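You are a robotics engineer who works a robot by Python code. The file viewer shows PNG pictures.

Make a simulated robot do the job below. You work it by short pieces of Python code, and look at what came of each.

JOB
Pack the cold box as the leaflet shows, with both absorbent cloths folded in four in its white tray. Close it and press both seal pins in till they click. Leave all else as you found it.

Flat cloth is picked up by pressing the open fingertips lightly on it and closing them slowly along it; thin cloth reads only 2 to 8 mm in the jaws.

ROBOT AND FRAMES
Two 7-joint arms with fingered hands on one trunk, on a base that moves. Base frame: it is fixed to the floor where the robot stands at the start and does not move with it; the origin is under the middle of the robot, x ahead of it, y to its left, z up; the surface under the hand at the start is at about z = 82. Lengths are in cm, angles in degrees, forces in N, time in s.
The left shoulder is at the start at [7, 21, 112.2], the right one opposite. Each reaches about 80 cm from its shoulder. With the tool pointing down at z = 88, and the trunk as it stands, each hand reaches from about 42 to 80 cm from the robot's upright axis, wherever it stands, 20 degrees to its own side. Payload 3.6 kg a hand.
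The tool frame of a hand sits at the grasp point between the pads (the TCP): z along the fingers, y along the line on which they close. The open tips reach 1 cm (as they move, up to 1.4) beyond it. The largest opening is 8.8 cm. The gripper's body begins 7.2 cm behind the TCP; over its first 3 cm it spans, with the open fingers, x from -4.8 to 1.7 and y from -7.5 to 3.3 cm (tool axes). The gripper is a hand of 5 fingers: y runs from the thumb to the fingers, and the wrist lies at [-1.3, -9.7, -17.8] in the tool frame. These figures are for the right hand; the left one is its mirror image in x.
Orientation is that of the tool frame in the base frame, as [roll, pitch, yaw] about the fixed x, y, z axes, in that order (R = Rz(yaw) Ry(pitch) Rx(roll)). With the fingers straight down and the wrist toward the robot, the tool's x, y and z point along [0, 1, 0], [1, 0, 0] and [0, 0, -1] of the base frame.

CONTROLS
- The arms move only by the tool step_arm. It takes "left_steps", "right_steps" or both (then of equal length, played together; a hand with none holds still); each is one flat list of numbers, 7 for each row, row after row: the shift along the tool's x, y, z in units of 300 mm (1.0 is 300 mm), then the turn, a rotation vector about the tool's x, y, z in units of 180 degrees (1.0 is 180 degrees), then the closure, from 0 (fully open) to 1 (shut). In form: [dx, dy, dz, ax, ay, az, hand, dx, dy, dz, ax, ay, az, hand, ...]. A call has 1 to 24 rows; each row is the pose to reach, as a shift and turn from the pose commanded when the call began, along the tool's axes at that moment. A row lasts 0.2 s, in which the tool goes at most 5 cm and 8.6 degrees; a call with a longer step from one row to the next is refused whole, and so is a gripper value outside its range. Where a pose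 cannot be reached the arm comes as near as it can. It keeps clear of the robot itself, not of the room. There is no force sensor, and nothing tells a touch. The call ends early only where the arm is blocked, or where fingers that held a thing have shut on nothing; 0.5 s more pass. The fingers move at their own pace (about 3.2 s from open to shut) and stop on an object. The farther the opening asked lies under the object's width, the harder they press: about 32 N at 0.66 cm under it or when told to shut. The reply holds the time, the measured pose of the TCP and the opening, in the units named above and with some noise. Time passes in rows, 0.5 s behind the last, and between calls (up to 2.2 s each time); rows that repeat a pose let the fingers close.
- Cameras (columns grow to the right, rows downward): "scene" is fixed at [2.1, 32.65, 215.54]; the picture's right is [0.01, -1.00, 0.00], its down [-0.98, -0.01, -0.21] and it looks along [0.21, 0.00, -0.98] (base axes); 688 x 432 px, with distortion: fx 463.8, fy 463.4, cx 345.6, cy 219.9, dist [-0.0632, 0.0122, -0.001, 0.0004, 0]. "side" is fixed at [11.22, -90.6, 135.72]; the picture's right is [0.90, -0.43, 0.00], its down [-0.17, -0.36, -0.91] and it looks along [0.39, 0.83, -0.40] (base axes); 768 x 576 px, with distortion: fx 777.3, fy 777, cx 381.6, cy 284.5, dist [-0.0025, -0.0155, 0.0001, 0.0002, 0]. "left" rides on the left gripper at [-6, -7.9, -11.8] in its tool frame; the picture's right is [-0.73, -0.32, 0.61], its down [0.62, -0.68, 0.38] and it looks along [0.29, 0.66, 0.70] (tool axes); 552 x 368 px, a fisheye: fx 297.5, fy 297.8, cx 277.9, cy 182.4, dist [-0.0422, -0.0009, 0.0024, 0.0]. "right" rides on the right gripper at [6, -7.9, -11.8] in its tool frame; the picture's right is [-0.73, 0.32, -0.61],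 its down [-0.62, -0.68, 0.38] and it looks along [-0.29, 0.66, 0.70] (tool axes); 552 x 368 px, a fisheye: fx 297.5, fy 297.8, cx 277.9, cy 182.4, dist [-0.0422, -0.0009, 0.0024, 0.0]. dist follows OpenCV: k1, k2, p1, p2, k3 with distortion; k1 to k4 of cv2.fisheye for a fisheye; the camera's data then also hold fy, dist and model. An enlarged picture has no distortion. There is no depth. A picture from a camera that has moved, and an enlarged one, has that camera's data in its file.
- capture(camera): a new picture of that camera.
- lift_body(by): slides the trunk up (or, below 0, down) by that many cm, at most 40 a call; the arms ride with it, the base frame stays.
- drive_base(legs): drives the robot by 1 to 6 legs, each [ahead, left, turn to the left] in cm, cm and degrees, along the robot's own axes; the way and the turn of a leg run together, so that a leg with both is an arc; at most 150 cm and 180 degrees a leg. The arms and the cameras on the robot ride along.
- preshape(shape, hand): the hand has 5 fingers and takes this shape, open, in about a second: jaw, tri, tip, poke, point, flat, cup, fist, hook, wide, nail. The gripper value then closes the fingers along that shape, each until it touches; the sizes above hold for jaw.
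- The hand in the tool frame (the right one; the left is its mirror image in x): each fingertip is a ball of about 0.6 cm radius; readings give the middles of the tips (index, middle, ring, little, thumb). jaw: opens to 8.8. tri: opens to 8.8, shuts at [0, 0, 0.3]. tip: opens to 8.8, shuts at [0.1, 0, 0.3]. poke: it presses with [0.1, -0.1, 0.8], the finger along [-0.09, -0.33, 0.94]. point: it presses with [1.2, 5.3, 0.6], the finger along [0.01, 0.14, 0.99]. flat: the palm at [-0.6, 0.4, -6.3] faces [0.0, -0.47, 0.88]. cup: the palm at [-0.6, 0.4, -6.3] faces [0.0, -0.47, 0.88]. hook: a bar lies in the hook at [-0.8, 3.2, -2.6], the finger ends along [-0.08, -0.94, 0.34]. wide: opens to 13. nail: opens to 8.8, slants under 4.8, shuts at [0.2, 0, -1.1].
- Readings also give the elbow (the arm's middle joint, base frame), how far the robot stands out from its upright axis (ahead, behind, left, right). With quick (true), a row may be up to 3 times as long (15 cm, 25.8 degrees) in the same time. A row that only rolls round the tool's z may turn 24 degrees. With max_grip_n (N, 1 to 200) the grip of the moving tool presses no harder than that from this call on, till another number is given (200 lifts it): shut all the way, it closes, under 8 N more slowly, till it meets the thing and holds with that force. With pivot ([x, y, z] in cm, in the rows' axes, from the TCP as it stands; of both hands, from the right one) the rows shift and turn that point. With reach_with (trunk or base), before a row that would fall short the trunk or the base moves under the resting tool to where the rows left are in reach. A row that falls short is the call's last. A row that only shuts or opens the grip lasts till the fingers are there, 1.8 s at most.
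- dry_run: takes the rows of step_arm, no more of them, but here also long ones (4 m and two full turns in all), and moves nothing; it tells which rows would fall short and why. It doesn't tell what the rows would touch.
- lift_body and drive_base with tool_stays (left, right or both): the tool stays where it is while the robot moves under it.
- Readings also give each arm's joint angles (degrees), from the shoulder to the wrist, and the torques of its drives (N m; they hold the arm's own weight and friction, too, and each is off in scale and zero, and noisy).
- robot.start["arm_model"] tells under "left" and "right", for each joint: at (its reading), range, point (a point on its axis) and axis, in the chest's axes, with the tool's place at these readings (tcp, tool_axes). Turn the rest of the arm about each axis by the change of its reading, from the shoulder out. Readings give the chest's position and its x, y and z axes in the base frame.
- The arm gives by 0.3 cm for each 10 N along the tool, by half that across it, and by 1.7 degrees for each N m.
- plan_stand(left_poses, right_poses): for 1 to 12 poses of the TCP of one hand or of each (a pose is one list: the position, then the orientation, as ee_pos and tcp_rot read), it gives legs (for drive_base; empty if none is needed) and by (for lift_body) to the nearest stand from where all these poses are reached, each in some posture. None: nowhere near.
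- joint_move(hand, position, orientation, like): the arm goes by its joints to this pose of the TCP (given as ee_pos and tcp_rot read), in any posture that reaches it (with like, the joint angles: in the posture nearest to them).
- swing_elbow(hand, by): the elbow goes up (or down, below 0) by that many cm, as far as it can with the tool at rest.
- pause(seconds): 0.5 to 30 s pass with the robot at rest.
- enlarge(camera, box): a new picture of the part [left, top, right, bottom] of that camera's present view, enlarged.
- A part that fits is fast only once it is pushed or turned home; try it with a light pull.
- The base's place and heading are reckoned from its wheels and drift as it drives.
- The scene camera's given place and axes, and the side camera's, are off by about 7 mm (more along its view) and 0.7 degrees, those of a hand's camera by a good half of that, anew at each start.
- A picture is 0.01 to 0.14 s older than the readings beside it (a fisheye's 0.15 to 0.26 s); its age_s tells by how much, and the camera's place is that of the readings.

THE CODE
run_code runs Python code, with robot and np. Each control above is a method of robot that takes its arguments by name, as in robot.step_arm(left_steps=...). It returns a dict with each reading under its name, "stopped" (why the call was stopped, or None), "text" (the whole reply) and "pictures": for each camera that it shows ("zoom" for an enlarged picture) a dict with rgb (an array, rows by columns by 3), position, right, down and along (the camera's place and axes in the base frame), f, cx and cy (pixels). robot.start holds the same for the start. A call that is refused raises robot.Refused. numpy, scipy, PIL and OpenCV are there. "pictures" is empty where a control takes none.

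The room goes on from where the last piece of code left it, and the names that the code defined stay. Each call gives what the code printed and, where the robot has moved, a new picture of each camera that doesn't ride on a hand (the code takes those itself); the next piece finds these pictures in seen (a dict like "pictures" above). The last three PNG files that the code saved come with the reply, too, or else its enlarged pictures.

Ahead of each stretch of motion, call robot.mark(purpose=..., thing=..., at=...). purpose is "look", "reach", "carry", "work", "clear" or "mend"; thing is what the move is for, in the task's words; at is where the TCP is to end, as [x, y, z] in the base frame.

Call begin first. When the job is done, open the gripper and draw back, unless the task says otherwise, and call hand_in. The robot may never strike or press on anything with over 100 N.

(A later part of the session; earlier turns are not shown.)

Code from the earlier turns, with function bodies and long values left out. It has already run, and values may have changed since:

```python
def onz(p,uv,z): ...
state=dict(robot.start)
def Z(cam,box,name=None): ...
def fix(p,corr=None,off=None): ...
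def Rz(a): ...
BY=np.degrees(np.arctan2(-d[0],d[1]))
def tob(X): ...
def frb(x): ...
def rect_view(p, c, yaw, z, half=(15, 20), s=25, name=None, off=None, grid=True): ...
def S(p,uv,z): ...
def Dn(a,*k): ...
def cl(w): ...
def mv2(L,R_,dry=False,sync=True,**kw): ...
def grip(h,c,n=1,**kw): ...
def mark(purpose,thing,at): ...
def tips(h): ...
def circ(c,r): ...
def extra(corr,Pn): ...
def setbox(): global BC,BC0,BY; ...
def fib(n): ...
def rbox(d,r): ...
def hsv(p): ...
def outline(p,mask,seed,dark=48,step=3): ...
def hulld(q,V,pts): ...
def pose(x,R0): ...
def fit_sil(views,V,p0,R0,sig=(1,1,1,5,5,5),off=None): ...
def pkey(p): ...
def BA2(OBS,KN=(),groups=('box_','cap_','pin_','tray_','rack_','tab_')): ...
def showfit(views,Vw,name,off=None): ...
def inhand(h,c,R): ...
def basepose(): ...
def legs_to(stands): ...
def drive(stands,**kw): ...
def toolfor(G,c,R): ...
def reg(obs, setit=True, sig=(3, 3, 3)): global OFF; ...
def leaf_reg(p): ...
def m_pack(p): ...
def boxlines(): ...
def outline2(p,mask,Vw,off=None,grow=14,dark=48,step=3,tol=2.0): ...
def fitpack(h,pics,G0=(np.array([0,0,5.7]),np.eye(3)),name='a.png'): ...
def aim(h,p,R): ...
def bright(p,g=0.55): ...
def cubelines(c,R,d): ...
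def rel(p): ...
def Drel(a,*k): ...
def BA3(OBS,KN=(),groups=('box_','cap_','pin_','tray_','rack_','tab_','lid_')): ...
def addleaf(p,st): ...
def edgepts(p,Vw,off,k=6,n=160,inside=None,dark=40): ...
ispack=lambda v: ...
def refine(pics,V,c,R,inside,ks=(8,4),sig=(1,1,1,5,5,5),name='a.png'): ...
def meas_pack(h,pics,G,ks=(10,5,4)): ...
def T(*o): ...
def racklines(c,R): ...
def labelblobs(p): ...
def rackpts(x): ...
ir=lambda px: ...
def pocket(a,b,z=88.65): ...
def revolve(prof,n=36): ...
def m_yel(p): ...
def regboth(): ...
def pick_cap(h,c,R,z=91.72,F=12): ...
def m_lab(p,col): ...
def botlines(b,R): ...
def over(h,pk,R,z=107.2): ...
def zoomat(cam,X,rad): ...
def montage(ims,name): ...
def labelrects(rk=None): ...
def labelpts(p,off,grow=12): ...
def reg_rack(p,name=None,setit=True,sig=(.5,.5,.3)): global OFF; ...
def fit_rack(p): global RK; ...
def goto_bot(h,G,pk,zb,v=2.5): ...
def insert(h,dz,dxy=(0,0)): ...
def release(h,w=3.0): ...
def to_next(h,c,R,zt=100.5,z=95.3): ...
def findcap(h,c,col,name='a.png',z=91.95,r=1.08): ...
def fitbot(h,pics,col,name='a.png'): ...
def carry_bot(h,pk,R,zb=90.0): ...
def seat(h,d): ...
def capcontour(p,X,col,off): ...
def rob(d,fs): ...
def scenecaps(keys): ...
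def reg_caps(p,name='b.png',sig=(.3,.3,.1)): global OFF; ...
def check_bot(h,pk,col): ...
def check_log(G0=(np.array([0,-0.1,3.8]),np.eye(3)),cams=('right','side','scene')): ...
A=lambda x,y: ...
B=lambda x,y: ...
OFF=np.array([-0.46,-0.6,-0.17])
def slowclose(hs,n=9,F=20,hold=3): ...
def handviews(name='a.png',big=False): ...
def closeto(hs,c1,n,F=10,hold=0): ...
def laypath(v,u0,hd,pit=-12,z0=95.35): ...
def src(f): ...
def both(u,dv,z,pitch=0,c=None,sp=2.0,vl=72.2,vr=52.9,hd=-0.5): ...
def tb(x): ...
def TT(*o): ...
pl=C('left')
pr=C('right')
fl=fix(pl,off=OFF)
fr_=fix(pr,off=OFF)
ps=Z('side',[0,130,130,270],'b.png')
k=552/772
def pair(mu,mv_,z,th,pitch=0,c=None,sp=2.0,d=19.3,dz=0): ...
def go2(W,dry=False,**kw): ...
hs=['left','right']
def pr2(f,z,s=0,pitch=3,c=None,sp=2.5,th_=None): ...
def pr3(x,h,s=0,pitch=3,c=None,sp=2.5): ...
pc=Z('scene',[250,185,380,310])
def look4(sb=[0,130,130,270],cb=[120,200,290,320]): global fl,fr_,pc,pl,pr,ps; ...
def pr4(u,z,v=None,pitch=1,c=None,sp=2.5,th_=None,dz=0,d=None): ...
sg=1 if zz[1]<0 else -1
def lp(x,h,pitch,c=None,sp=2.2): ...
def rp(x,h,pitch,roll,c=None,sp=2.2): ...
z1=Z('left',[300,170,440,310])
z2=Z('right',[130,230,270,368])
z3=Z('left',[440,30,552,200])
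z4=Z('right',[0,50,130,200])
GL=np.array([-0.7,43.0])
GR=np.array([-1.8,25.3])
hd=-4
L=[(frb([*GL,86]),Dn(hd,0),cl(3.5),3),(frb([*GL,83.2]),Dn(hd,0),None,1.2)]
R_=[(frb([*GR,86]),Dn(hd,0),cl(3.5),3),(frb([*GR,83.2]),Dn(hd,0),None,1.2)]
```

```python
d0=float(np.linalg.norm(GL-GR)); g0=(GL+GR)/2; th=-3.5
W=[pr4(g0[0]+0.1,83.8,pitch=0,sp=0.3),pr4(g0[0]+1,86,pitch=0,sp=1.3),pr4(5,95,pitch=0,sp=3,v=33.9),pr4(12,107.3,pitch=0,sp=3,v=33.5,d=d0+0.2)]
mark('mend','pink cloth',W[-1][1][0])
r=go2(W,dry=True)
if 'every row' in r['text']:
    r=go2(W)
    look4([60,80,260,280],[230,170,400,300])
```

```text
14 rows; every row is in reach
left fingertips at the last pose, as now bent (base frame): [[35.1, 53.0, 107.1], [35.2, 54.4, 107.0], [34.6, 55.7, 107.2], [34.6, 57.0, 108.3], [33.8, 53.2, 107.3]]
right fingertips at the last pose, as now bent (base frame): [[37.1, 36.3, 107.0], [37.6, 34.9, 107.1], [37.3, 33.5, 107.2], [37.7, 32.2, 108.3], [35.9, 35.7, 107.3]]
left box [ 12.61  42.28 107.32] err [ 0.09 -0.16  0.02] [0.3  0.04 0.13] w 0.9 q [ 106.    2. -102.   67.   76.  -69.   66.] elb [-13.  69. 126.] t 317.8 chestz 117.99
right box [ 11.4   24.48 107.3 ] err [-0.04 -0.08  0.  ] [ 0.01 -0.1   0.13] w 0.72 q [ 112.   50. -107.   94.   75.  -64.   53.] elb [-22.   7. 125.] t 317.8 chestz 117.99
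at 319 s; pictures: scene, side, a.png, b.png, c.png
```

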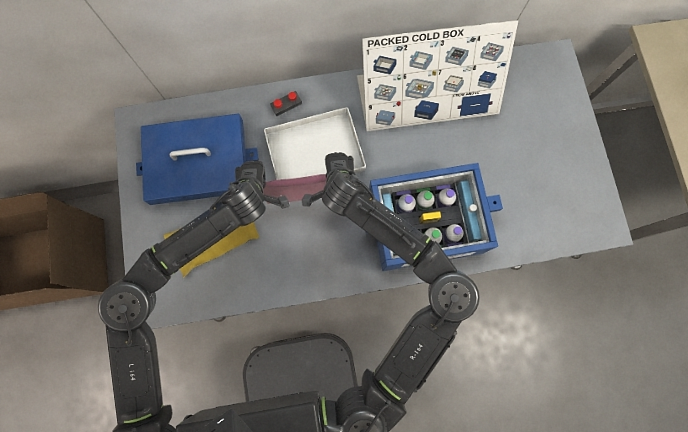

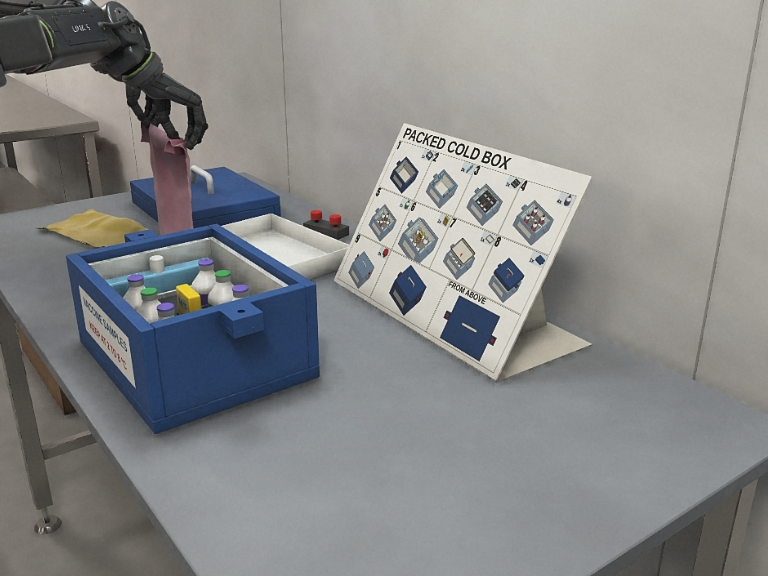

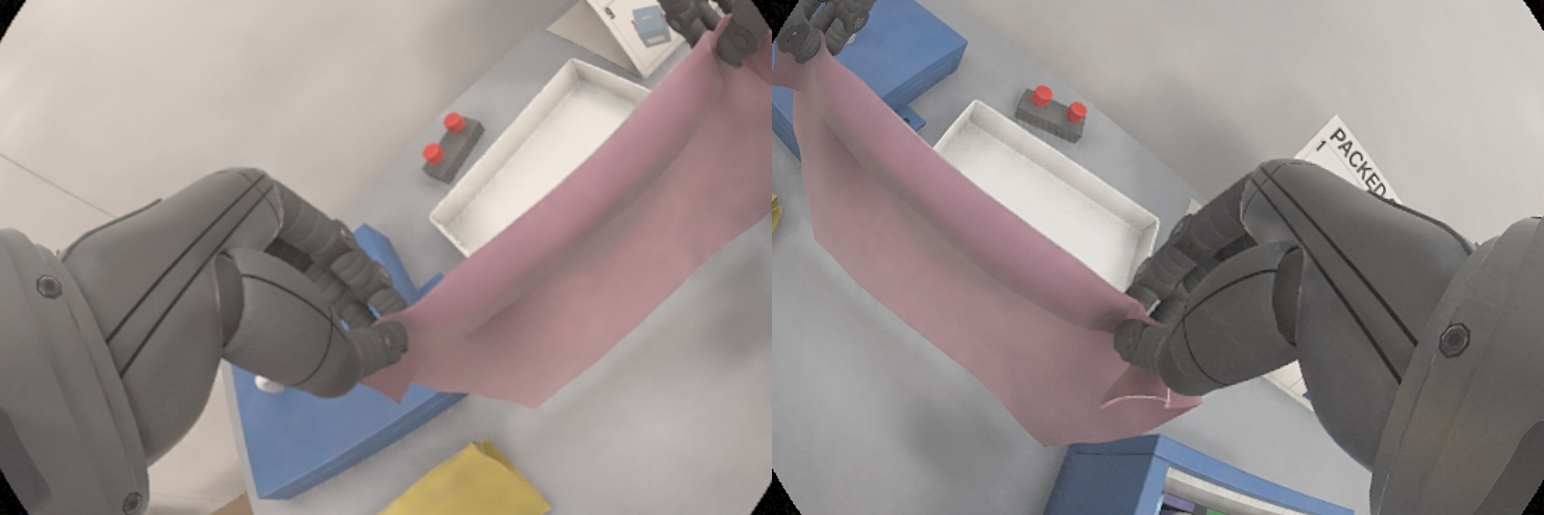

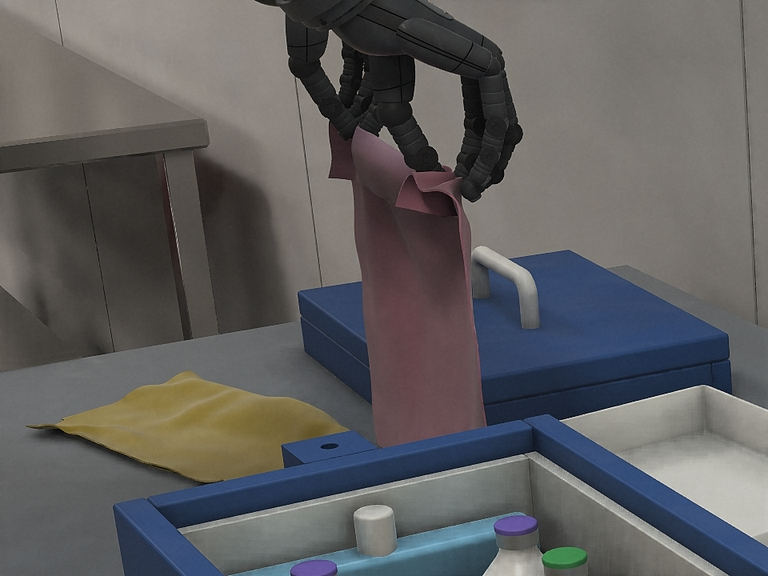

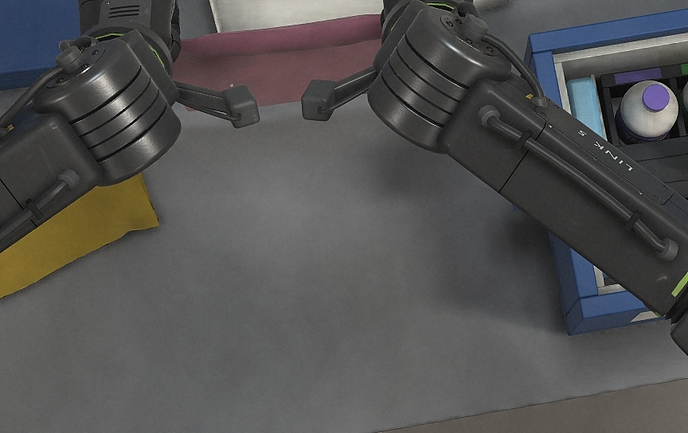

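```python
Lc=TT((pl,(535*k,408*k)),(pr,((815-772)*k,235*k))); print('L corner',Lc)
print('R corner if same z',tb(onz(fr_,((1043-772)*k,445*k),Lc[0][2])))
Lm=107.3-Lc[0][2]; print(Lm)
dd=d0+0.2
W=[pr4(13.2,82+Lm+0.5,v=33.5,pitch=0,sp=1.8,d=dd),pr4(8.7,82+Lm-1.7,v=33.6,pitch=0,sp=2,d=dd),pr4(3.2,82+Lm-4.2,v=33.8,pitch=0,sp=2.2,d=dd),pr4(-1.3,82+Lm-7.8,v=34,pitch=0,sp=2.2,d=dd)]
mark('work','pink cloth',W[-1][1][0])
r=go2(W,dry=True)
if 'every row' in r['text'] and 20.5<Lm<23.5:
    r=go2(W)
    look4([0,130,200,300],[230,170,400,300])
```

```text
L corner (array([12.5, 44. , 86.3]), array([0.37, 0.37]))
R corner if same z [ 9.5 18.5 86.3]
21.0
12 rows; every row is in reach
left fingertips at the last pose, as now bent (base frame): [[21.9, 51.0, 95.0], [21.7, 52.4, 95.0], [21.4, 53.8, 95.1], [21.3, 55.1, 96.2], [20.8, 51.4, 95.2]]
right fingertips at the last pose, as now bent (base frame): [[23.9, 34.3, 94.9], [24.3, 32.9, 94.9], [24.0, 31.5, 95.1], [24.3, 30.2, 96.2], [22.8, 33.8, 95.1]]
left box [-0.71 42.84 95.14] err [ 0.07 -0.1  -0.06] [ 0.31 -0.06  0.13] w 0.9 q [ 102.    9. -111.  104.   58.  -72.  102.] elb [-13.  73. 123.] t 322.0 chestz 118.0
right box [-1.88 25.06 95.19] err [-0.03 -0.   -0.01] [0.07 0.21 0.13] w 0.72 q [ 104.   66. -116.  128.   49.  -64.   78.] elb [-27.   2. 120.] t 322.0 chestz 118.0
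at 323 s; pictures: scene, side, a.png, b.png, c.png
```

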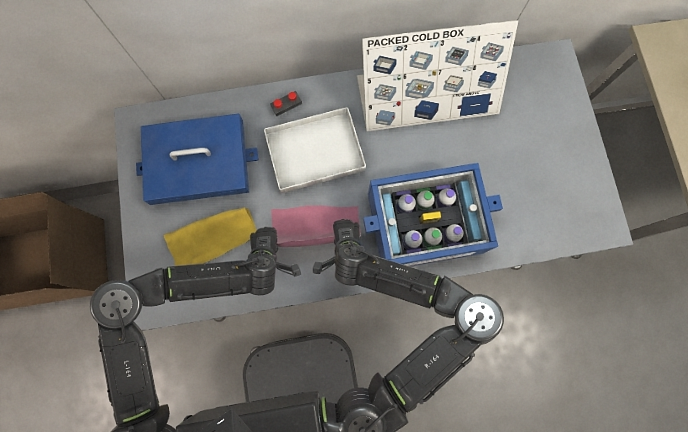

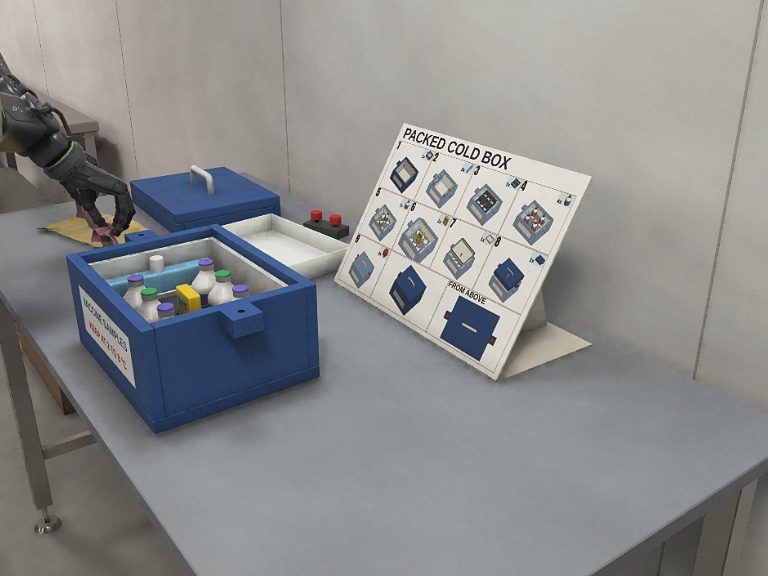

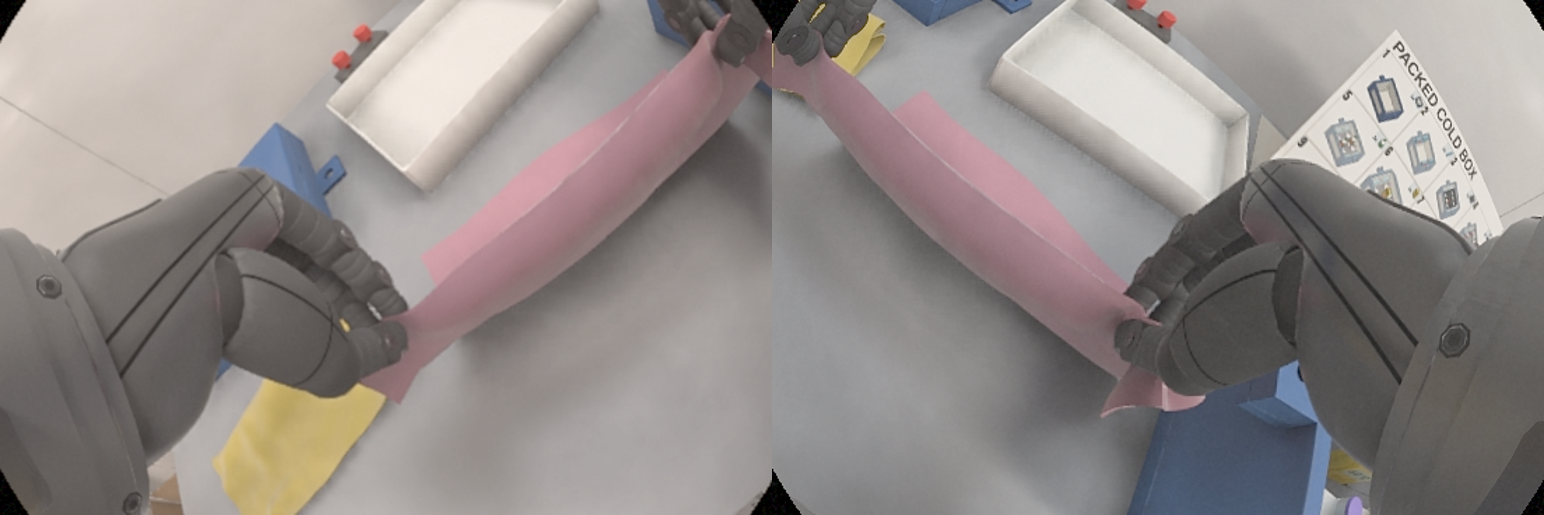

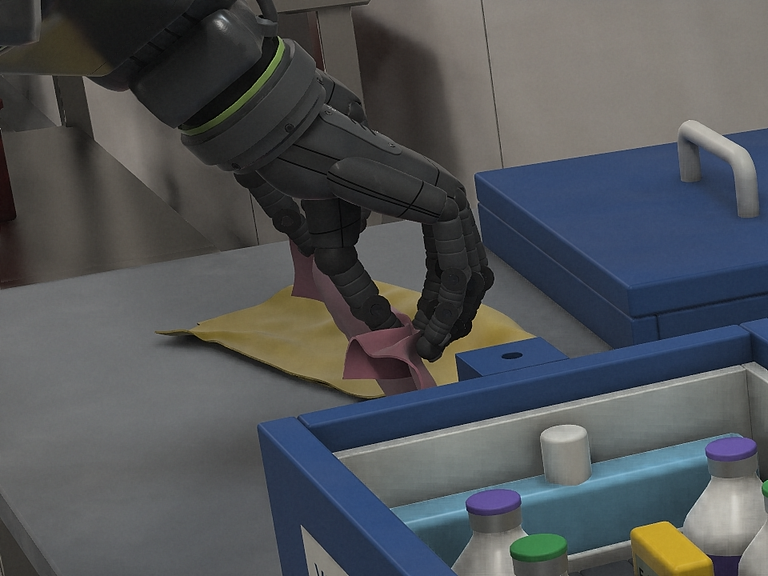

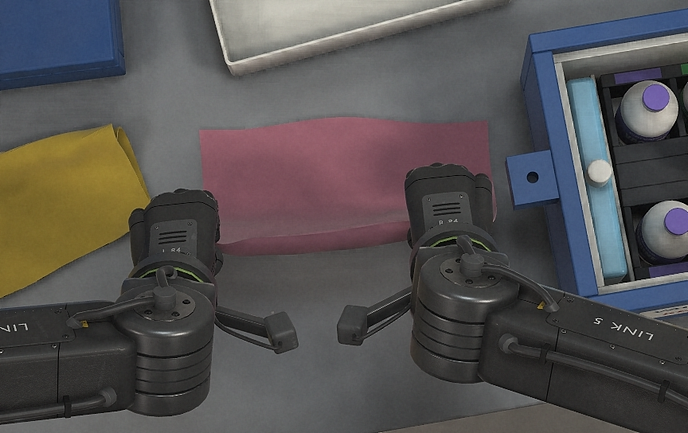

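```python
for uv in [(200,130),(270,125),(345,116),(420,123),(488,122)]: print(tb(S(pc,uv,82.2)))
print(tb(onz(fr_,((925-772)*k,91*k),82.2)),tb(onz(fl,(421*k,258*k),82.2)))
print('held L corner',TT((pl,(401*k,404*k)),(ps,(292,296))),'held R corner',TT((pr,((1102-772)*k,417*k)),(ps,(343,378))))
print('R apex end',TT((pr,((1122-772)*k,407*k)),(ps,(351,342))), 'R side edge',TT((pr,((1203-772)*k,402*k)),(ps,(405,357))))
z3=Z('side',[70,195,130,245],'a.png')
```

```text
[11.9 44.  82.2]
[11.3 37.7 82.2]
[11.  31.  82.2]
[ 9.2 24.5 82.2]
[ 8.3 18.5 82.2]
[11.8 43.4 82.2] [12.  43.8 82.2]
held L corner (array([-1.9, 45.6, 91.6]), array([0.1, 0.1])) held R corner (array([-5.3, 24.6, 93.9]), array([0.11, 0.11]))
R apex end (array([-4.9, 24.7, 95.5]), array([0.12, 0.12])) R side edge (array([-3.3, 21.5, 95.4]), array([0.03, 0.03]))
at 325 s; pictures: a.png
```

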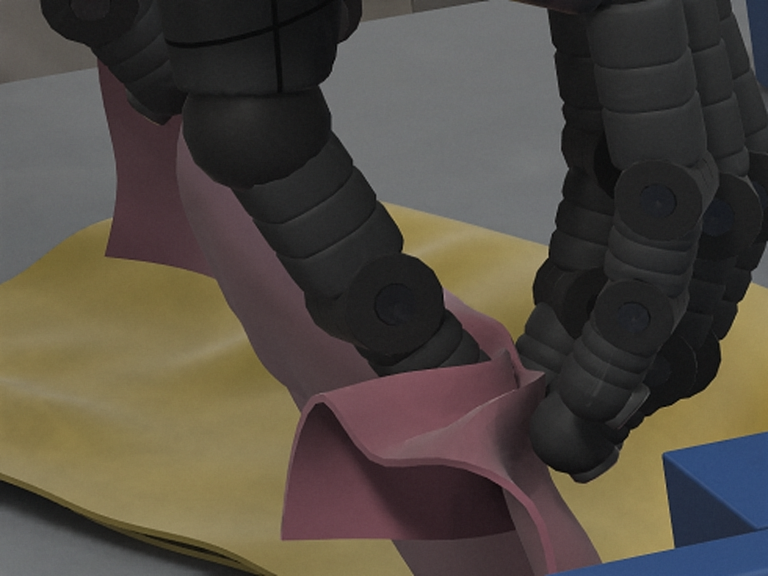

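```python
th=-8; t=np.radians(th); ef=np.array([np.cos(t),np.sin(t)])
FL=np.array([6.5,41.6]); FR=np.array([3.95,23.85])
def lp(x,h,pitch=0,c=None,sp=2.2): return (frb([*(FL+x*ef),82+h]),Dn(-7,pitch),c,sp)
def rp(x,h,pitch=0,roll=10,c=None,sp=2.2): return (frb([*(FR+x*ef),82+h]),Dn(-7,pitch,sg*roll),c,sp)
L=[lp(-7.8,9.3),lp(-4.0,6.2,-4),lp(-1.2,3.3,-8),lp(0,1.7,-8,sp=1.3)]
R_=[rp(-7.6,9.3,0,7),rp(-4.0,6.2,-4),rp(-1.2,3.3,-8),rp(0,1.7,-8,sp=1.3)]
r=mv2(L,R_,dry=True)
if 'every row' in r['text']:
    r=mv2(L,R_)
    mark('clear','pink cloth',rp(-1,7)[0])
    L=[lp(0,1.9,-8,cl(1.8),0.4),lp(0,2.6,-6,cl(3.4),0.4),lp(-0.5,7,0,cl(4.0),2)]
    R_=[rp(0,1.9,-8,10,cl(1.8),0.4),rp(0,2.6,-6,10,cl(3.4),0.4),rp(-0.5,7,0,10,cl(4.0),2)]
    r=mv2(L,R_)
    look4([0,130,200,300],[230,170,400,300])
    c0=frb([4,32,82.4])
    a=rect_view(pl,c0,BY,82.4,(11,17),22,off=OFF); b=rect_view(pr,c0,BY,82.4,(11,17),22,off=OFF)
    montage([a,b],'b.png')
```

```text
9 rows; every row is in reach
left fingertips at the last pose, as now bent (base frame): [[29.2, 51.0, 83.4], [29.1, 52.4, 83.4], [28.9, 53.8, 83.5], [29.0, 55.1, 84.6], [28.1, 51.4, 83.7]]
right fingertips at the last pose, as now bent (base frame): [[29.8, 34.1, 83.2], [30.2, 32.8, 83.4], [29.8, 31.4, 83.9], [30.2, 30.3, 85.2], [28.7, 33.7, 83.6]]
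left box [ 6.54 41.49 83.63] err [ 0.06 -0.1  -0.07] [ 0.01 -0.1  -0.07] w 0.9 q [  87.   -0. -116.   70.   64.  -54.   79.] elb [-12.  68. 115.] t 326.9 chestz 118.08
right box [ 3.94 23.84 83.67] err [-0.   -0.02 -0.03] [ 0.01 -0.12 -0.16] w 0.72 q [  91.   47. -120.  101.   50.  -60.   77.] elb [-19.   8. 117.] t 326.9 chestz 118.08
left box [ 6.08 41.53 88.96] err [ 0.1  -0.13 -0.04] [ 0.09  0.11 -0.07] w 3.96 q [  93.    4. -115.   83.   55.  -59.   90.] elb [-12.  70. 119.] t 328.6 chestz 118.07
right box [ 3.43 23.92 88.97] err [-0.02 -0.   -0.03] [ 0.09  0.1  -0.19] w 3.85 q [  96.   52. -118.  112.   42.  -66.   81.] elb [-21.   6. 119.] t 328.6 chestz 118.07
at 329 s; pictures: scene, side, a.png, c.png, b.png
```

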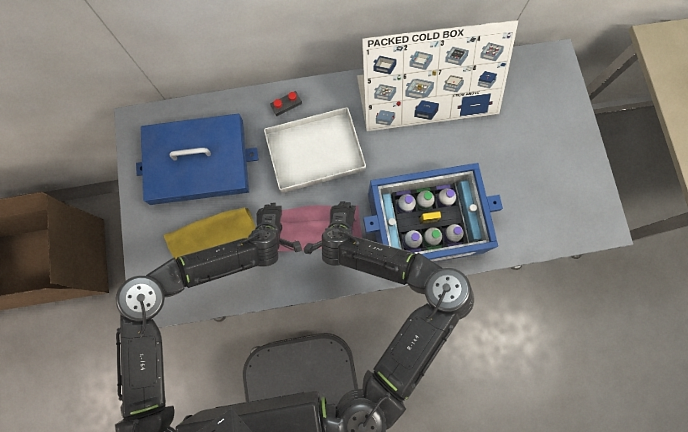

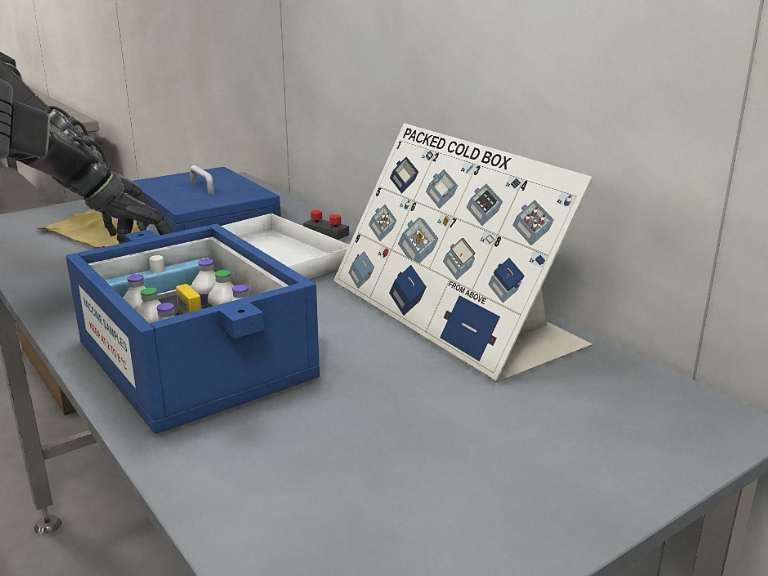

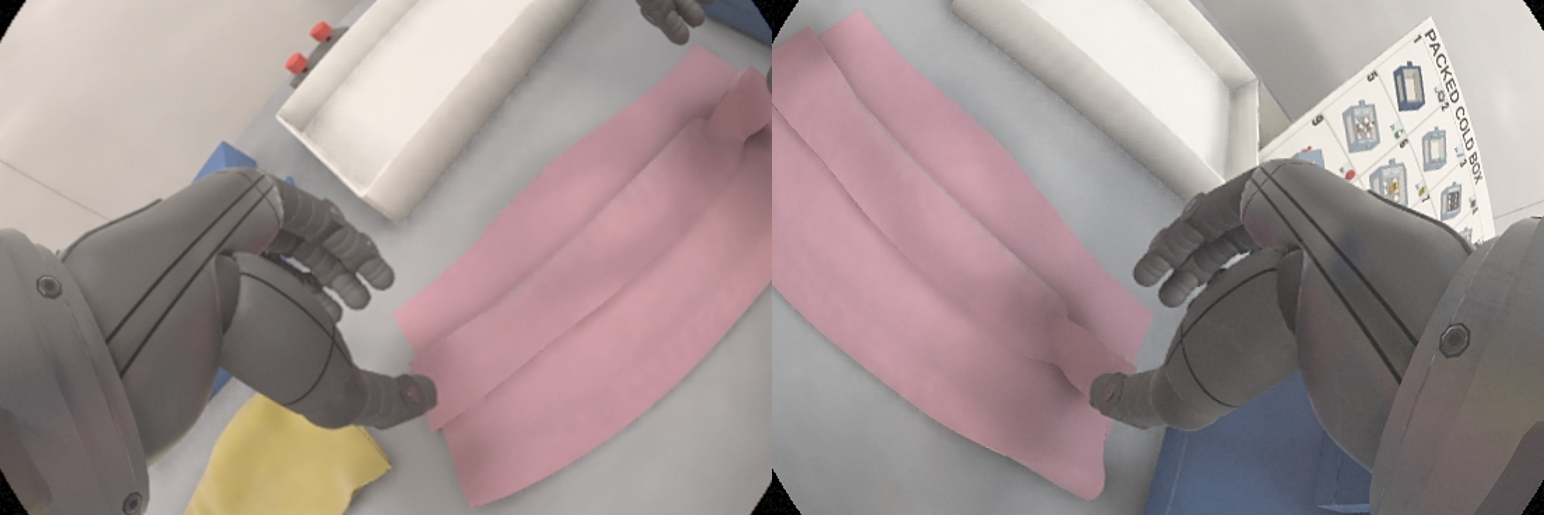

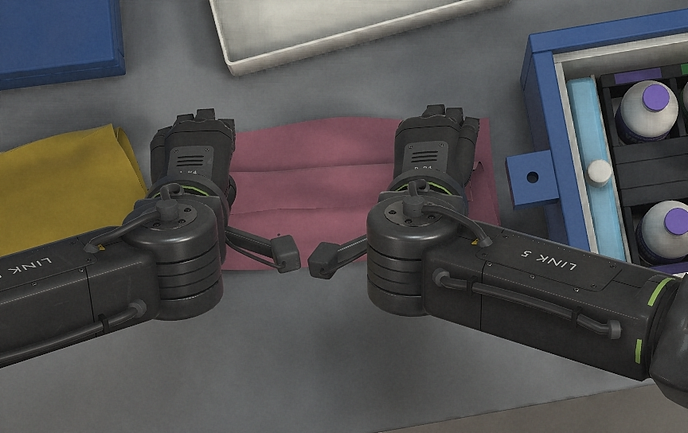

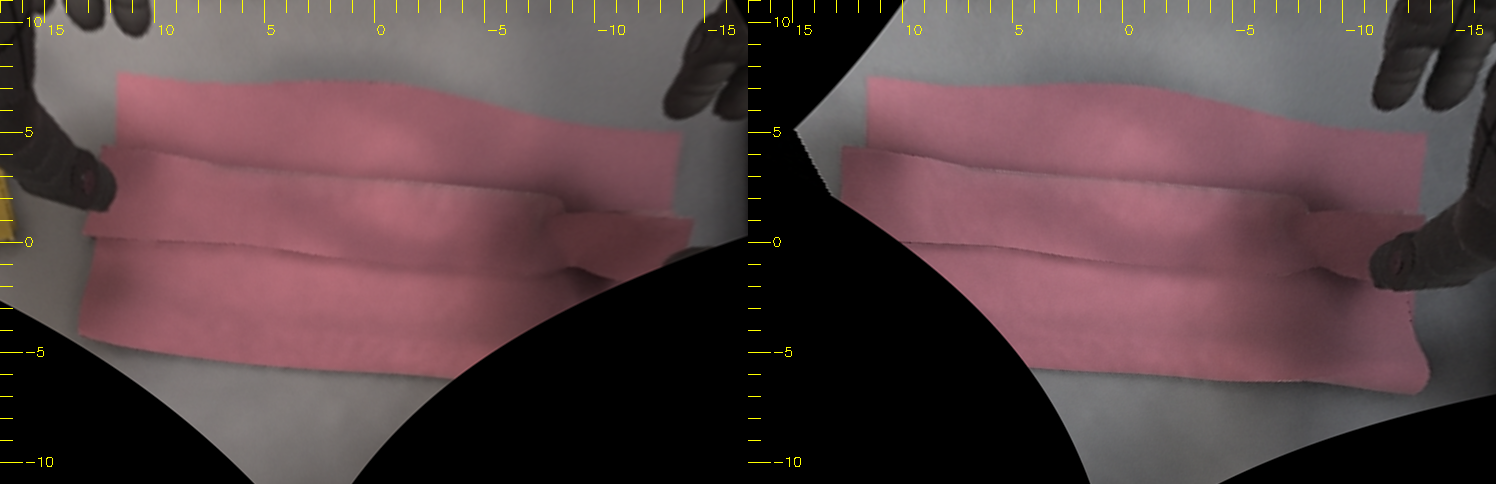

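```python
z1=Z('left',[280,220,400,340]); z2=Z('right',[150,190,270,310]); z3=Z('left',[452,20,552,140]); z4=Z('right',[0,0,100,120])
montage([bright(z1,.9)['rgb'],bright(z2,.9)['rgb']],'a.png'); montage([bright(z3,.9)['rgb'],bright(z4,.9)['rgb']],'b.png')
# edge heights by matching the flap edge line in both hand views
pts_l=[(445,428),(500,387),(560,341),(620,284),(680,215)]
pts_r=[(772,103),(815,152),(855,203),(905,255),(960,305),(1010,348)]
for z in (82.5,82.8,83.1,83.4,83.8):
    A=np.array([tob(onz(fl,(a*k,b*k),z)) for a,b in pts_l]); B=np.array([tob(onz(fr_,((a-772)*k,b*k),z)) for a,b in pts_r])
    print(z,np.round(A[:,:2],1).tolist(),np.round(B[:,:2],1).tolist())
```

```text
82.5 [[4.0, 44.4], [3.8, 40.9], [3.5, 37.4], [3.4, 33.6], [3.4, 29.1]] [[4.0, 42.1], [3.8, 38.3], [3.4, 35.2], [3.0, 31.9], [2.7, 28.7], [2.3, 25.7]]
82.8 [[3.9, 44.3], [3.7, 40.9], [3.4, 37.4], [3.3, 33.7], [3.3, 29.2]] [[3.9, 41.9], [3.7, 38.2], [3.3, 35.1], [2.9, 31.9], [2.6, 28.7], [2.2, 25.8]]
83.1 [[3.8, 44.2], [3.6, 40.8], [3.3, 37.4], [3.2, 33.7], [3.2, 29.3]] [[3.7, 41.7], [3.6, 38.1], [3.1, 35.1], [2.8, 32.0], [2.5, 28.8], [2.1, 25.9]]
83.4 [[3.7, 44.0], [3.5, 40.7], [3.2, 37.4], [3.1, 33.8], [3.1, 29.5]] [[3.6, 41.5], [3.5, 38.0], [3.0, 35.0], [2.7, 32.0], [2.4, 28.9], [2.0, 26.0]]
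83.8 [[3.5, 43.9], [3.4, 40.6], [3.1, 37.3], [3.0, 33.8], [2.9, 29.6]] [[3.5, 41.3], [3.3, 37.9], [2.9, 35.0], [2.5, 32.0], [2.3, 28.9], [1.9, 26.2]]
at 329 s; pictures: a.png, b.png
```

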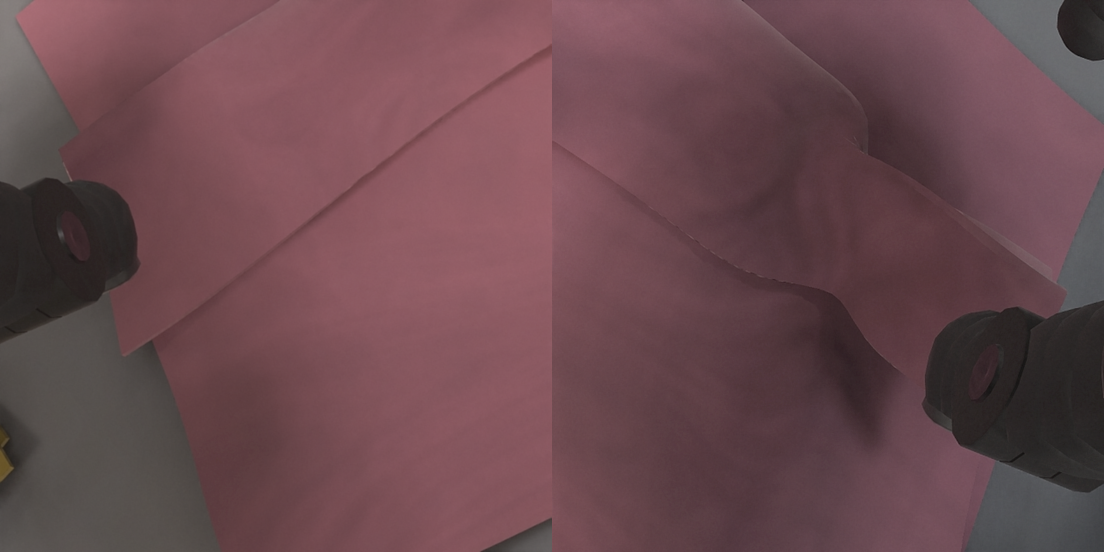

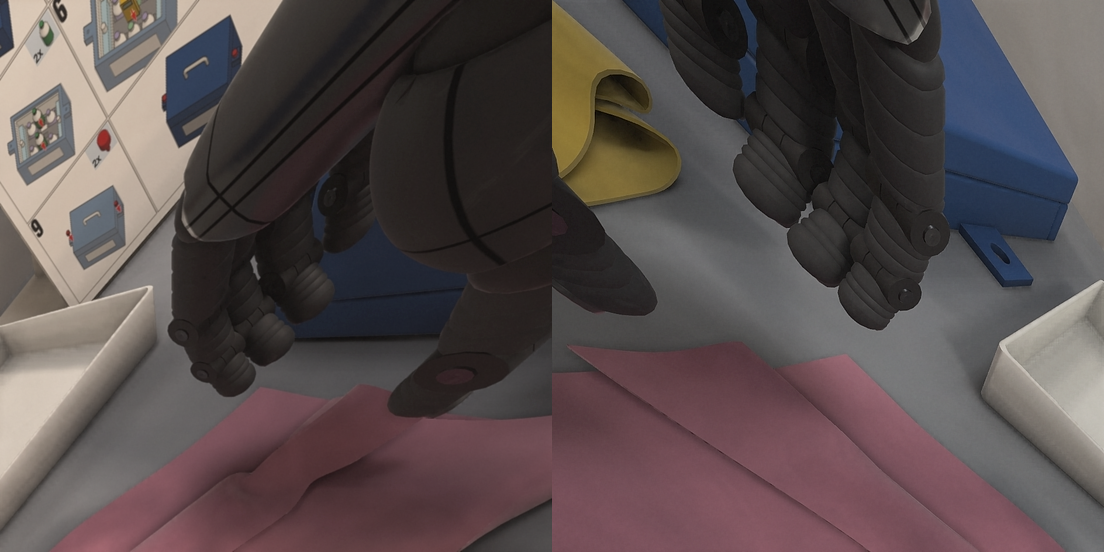

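```python
print('L corner',TT((z1,(123,356)),(z4,(568-552,346))))
print('L apex',TT((z1,(60,149)),(z4,(742-552,343))))
print('L bottom corner',TT((z1,(17,20)),(z4,(847-552,356))))
print('R kink',TT((z2,(835-552,292)),(z3,(303,492))))
print('R apex kink',TT((z2,(860-552,150)),(z3,(247,473))))
print('R apex end',TT((z2,(1066-552,290)),(z3,(358,385))))
# right corner edge: intersect ray of one edge point with the other view's edge line
for z in (83,83.5,84,84.5,85):
    A=[tb(onz(fix(z2,off=OFF),(a-552,b),z)).tolist() for a,b in [(870,345),(905,375)]]
    B=[tb(onz(fix(z3,off=OFF),(a,b),z)).tolist() for a,b in [(335,470),(380,455),(420,420)]]
    print(z,A,B)
```

```text
L corner (array([ 4.3, 45.2, 82.5]), array([0., 0.]))
L apex (array([ 7.6, 43.8, 83.6]), array([0.02, 0.02]))
L bottom corner (array([12.2, 44. , 81.6]), array([0.02, 0.02]))
R kink (array([ 3.9, 21.3, 79.2]), array([0.17, 0.17]))
R apex kink (array([ 5.1, 23.8, 82.9]), array([0.07, 0.07]))
R apex end (array([ 3.8, 20.6, 85.4]), array([0.02, 0.02]))
83 [[2.3, 22.3, 83.0], [2.1, 21.5, 83.0]] [[2.4, 22.6, 83.0], [1.7, 21.6, 83.0], [1.8, 19.7, 83.0]]
83.5 [[2.1, 22.6, 83.5], [2.0, 21.8, 83.5]] [[2.3, 23.0, 83.5], [1.6, 22.0, 83.5], [1.7, 20.2, 83.5]]
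84 [[1.9, 22.9, 84.0], [1.8, 22.1, 84.0]] [[2.2, 23.4, 84.0], [1.5, 22.4, 84.0], [1.6, 20.6, 84.0]]
84.5 [[1.8, 23.2, 84.5], [1.6, 22.4, 84.5]] [[2.0, 23.8, 84.5], [1.4, 22.8, 84.5], [1.4, 21.1, 84.5]]
85 [[1.6, 23.5, 85.0], [1.5, 22.7, 85.0]] [[1.9, 24.2, 85.0], [1.2, 23.2, 85.0], [1.3, 21.6, 85.0]]
at 329 s; pictures: none, as the robot has not moved
```

```python
GL=np.array([4.75,42.6]); GR=np.array([2.85,23.2])
mark('mend','pink cloth',frb([*GR,83.3]))
L=[(frb([*GL,85.5]),Dn(-5,4),cl(2.6),1.5),(frb([*GL,83.25]),Dn(-5,4),None,1.0)]
R_=[(frb([*GR,85.5]),Dn(-5,4,sg*10),cl(2.4),1.5),(frb([*GR,83.3]),Dn(-5,4,sg*10),None,1.0)]
r=mv2(L,R_,max_grip_n=10)
r=closeto(hs,cl(1.6),1,F=10)
r=grip(hs,cl(0.3),max_grip_n=8)
for h in hs: print(h,np.array(state[h+'_fingertips'])[[0,1,2,4]].tolist())
look4([0,130,200,300],[230,170,400,300])
z1=Z('left',[220,170,350,300]); z2=Z('right',[202,170,332,300])
montage([bright(z1,.8)['rgb'],bright(z2,.8)['rgb']],'b.png')
```

```text
left box [ 4.81 42.46 83.26] err [ 0.08 -0.13  0.01] [-0.02  0.2   0.03] w 2.7 q [  85.    4. -117.   85.   41.  -61.  100.] elb [-12.  70. 114.] t 330.6 chestz 117.91
right box [ 2.86 23.22 83.3 ] err [0.01 0.02 0.  ] [0.36 0.19 0.  ] w 2.3 q [  88.   52. -122.  110.   28.  -61.   90.] elb [-22.   6. 116.] t 330.6 chestz 117.91
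left box [ 4.8  42.45 83.23] err [ 0.07 -0.14 -0.02] [-0.02  0.2   0.03] w 1.51 q [  85.    4. -117.   85.   41.  -61.  100.] elb [-12.  70. 114.] t 331.7 chestz 117.91
right box [ 2.85 23.23 83.28] err [-0.    0.03 -0.02] [0.36 0.19 0.  ] w 1.33 q [  88.   52. -122.  110.   28.  -61.   90.] elb [-22.   6. 116.] t 331.7 chestz 117.91
left [[-0.48, 0.91, 0.22], [0.9, 1.2, 0.15], [2.25, 1.07, 0.0], [-0.12, -0.36, -0.05]]
right [[0.44, 0.9, 0.24], [-0.93, 1.1, 0.19], [-2.39, 0.92, -0.07], [0.09, -0.32, -0.09]]
left box [ 4.82 42.45 83.26] err [ 0.09 -0.14  0.01] [-0.02  0.2   0.03] w 1.08 q [  85.    4. -117.   85.   41.  -61.  100.] elb [-12.  70. 114.] t 332.6 chestz 117.91
right box [ 2.86 23.22 83.27] err [ 0.01  0.02 -0.03] [0.36 0.19 0.  ] w 0.79 q [  88.   52. -122.  110.   28.  -61.   90.] elb [-22.   6. 116.] t 332.6 chestz 117.91
left [[-0.48, 0.85, 0.18], [0.88, 1.14, 0.31], [2.31, 0.51, -0.02], [-0.12, -0.41, -0.09]]
right [[0.5, 0.77, 0.18], [-0.87, 0.81, 0.25], [-2.26, 0.63, 0.05], [0.1, -0.32, -0.04]]
at 333 s; pictures: scene, side, a.png, c.png, b.png
```

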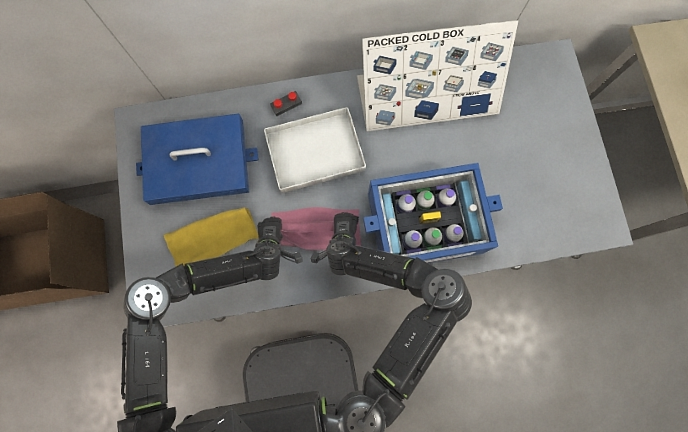

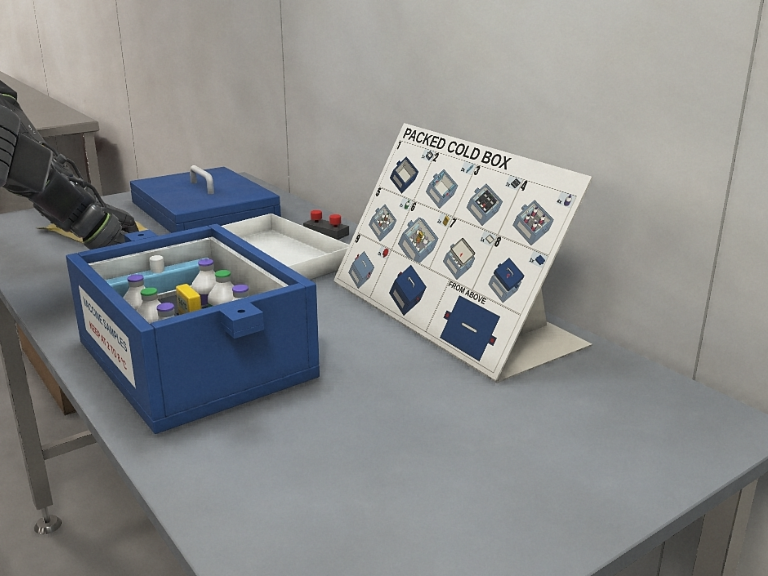

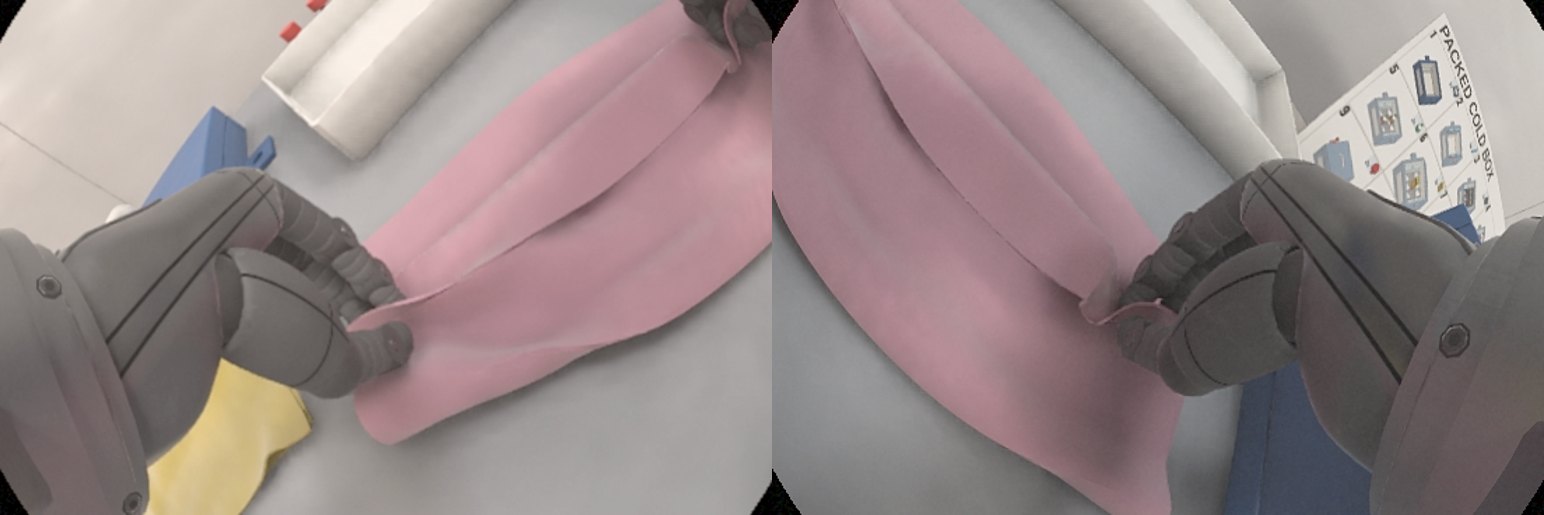

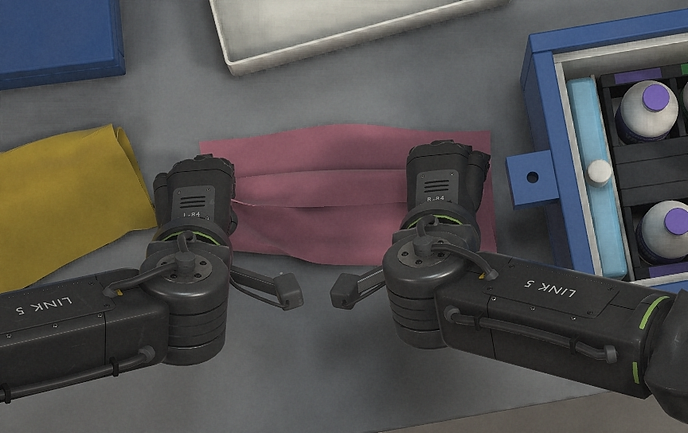

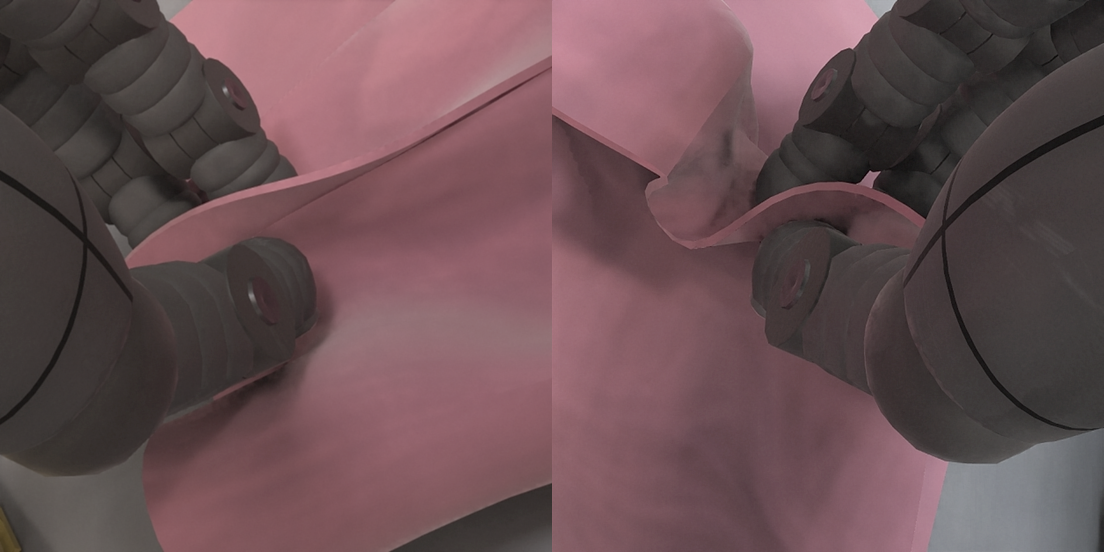

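```python
FL=GL.copy(); FR=GR.copy(); th=-6; t=np.radians(th); ef=np.array([np.cos(t),np.sin(t)])
def lp(x,h,pitch=4,c=None,sp=2.2,s=0): return (frb([*(FL+x*ef+[0,s]),82+h]),Dn(-5,pitch),c,sp)
def rp(x,h,pitch=4,roll=10,c=None,sp=2.2,s=0): return (frb([*(FR+x*ef+[0,s]),82+h]),Dn(-5,pitch,sg*roll),c,sp)
mark('work','pink cloth',rp(3,6)[0])
L=[lp(0,1.9,sp=0.4),lp(0.8,5,0,sp=1.4),lp(3,6,-4,sp=1.5)]
R_=[rp(0,1.9,sp=0.4),rp(0.8,5,0,sp=1.4),rp(3,6,-4,sp=1.5,s=-0.5)]
r=mv2(L,R_)
look4([0,130,200,300],[230,170,400,300])
```

```text
left box [ 7.73 42.13 88.01] err [ 0.02 -0.15  0.01] [-0.21  0.08  0.03] w 0.83 q [  90.    3. -112.   76.   60.  -59.   82.] elb [-12.  70. 117.] t 334.5 chestz 118.06
right box [ 5.79 22.39 88.04] err [-0.05 -0.01  0.04] [ 0.37  0.08 -0.08] w 0.61 q [  96.   50. -119.  103.   50.  -59.   72.] elb [-21.   6. 119.] t 334.5 chestz 118.06
at 335 s; pictures: scene, side, a.png, b.png, c.png
```

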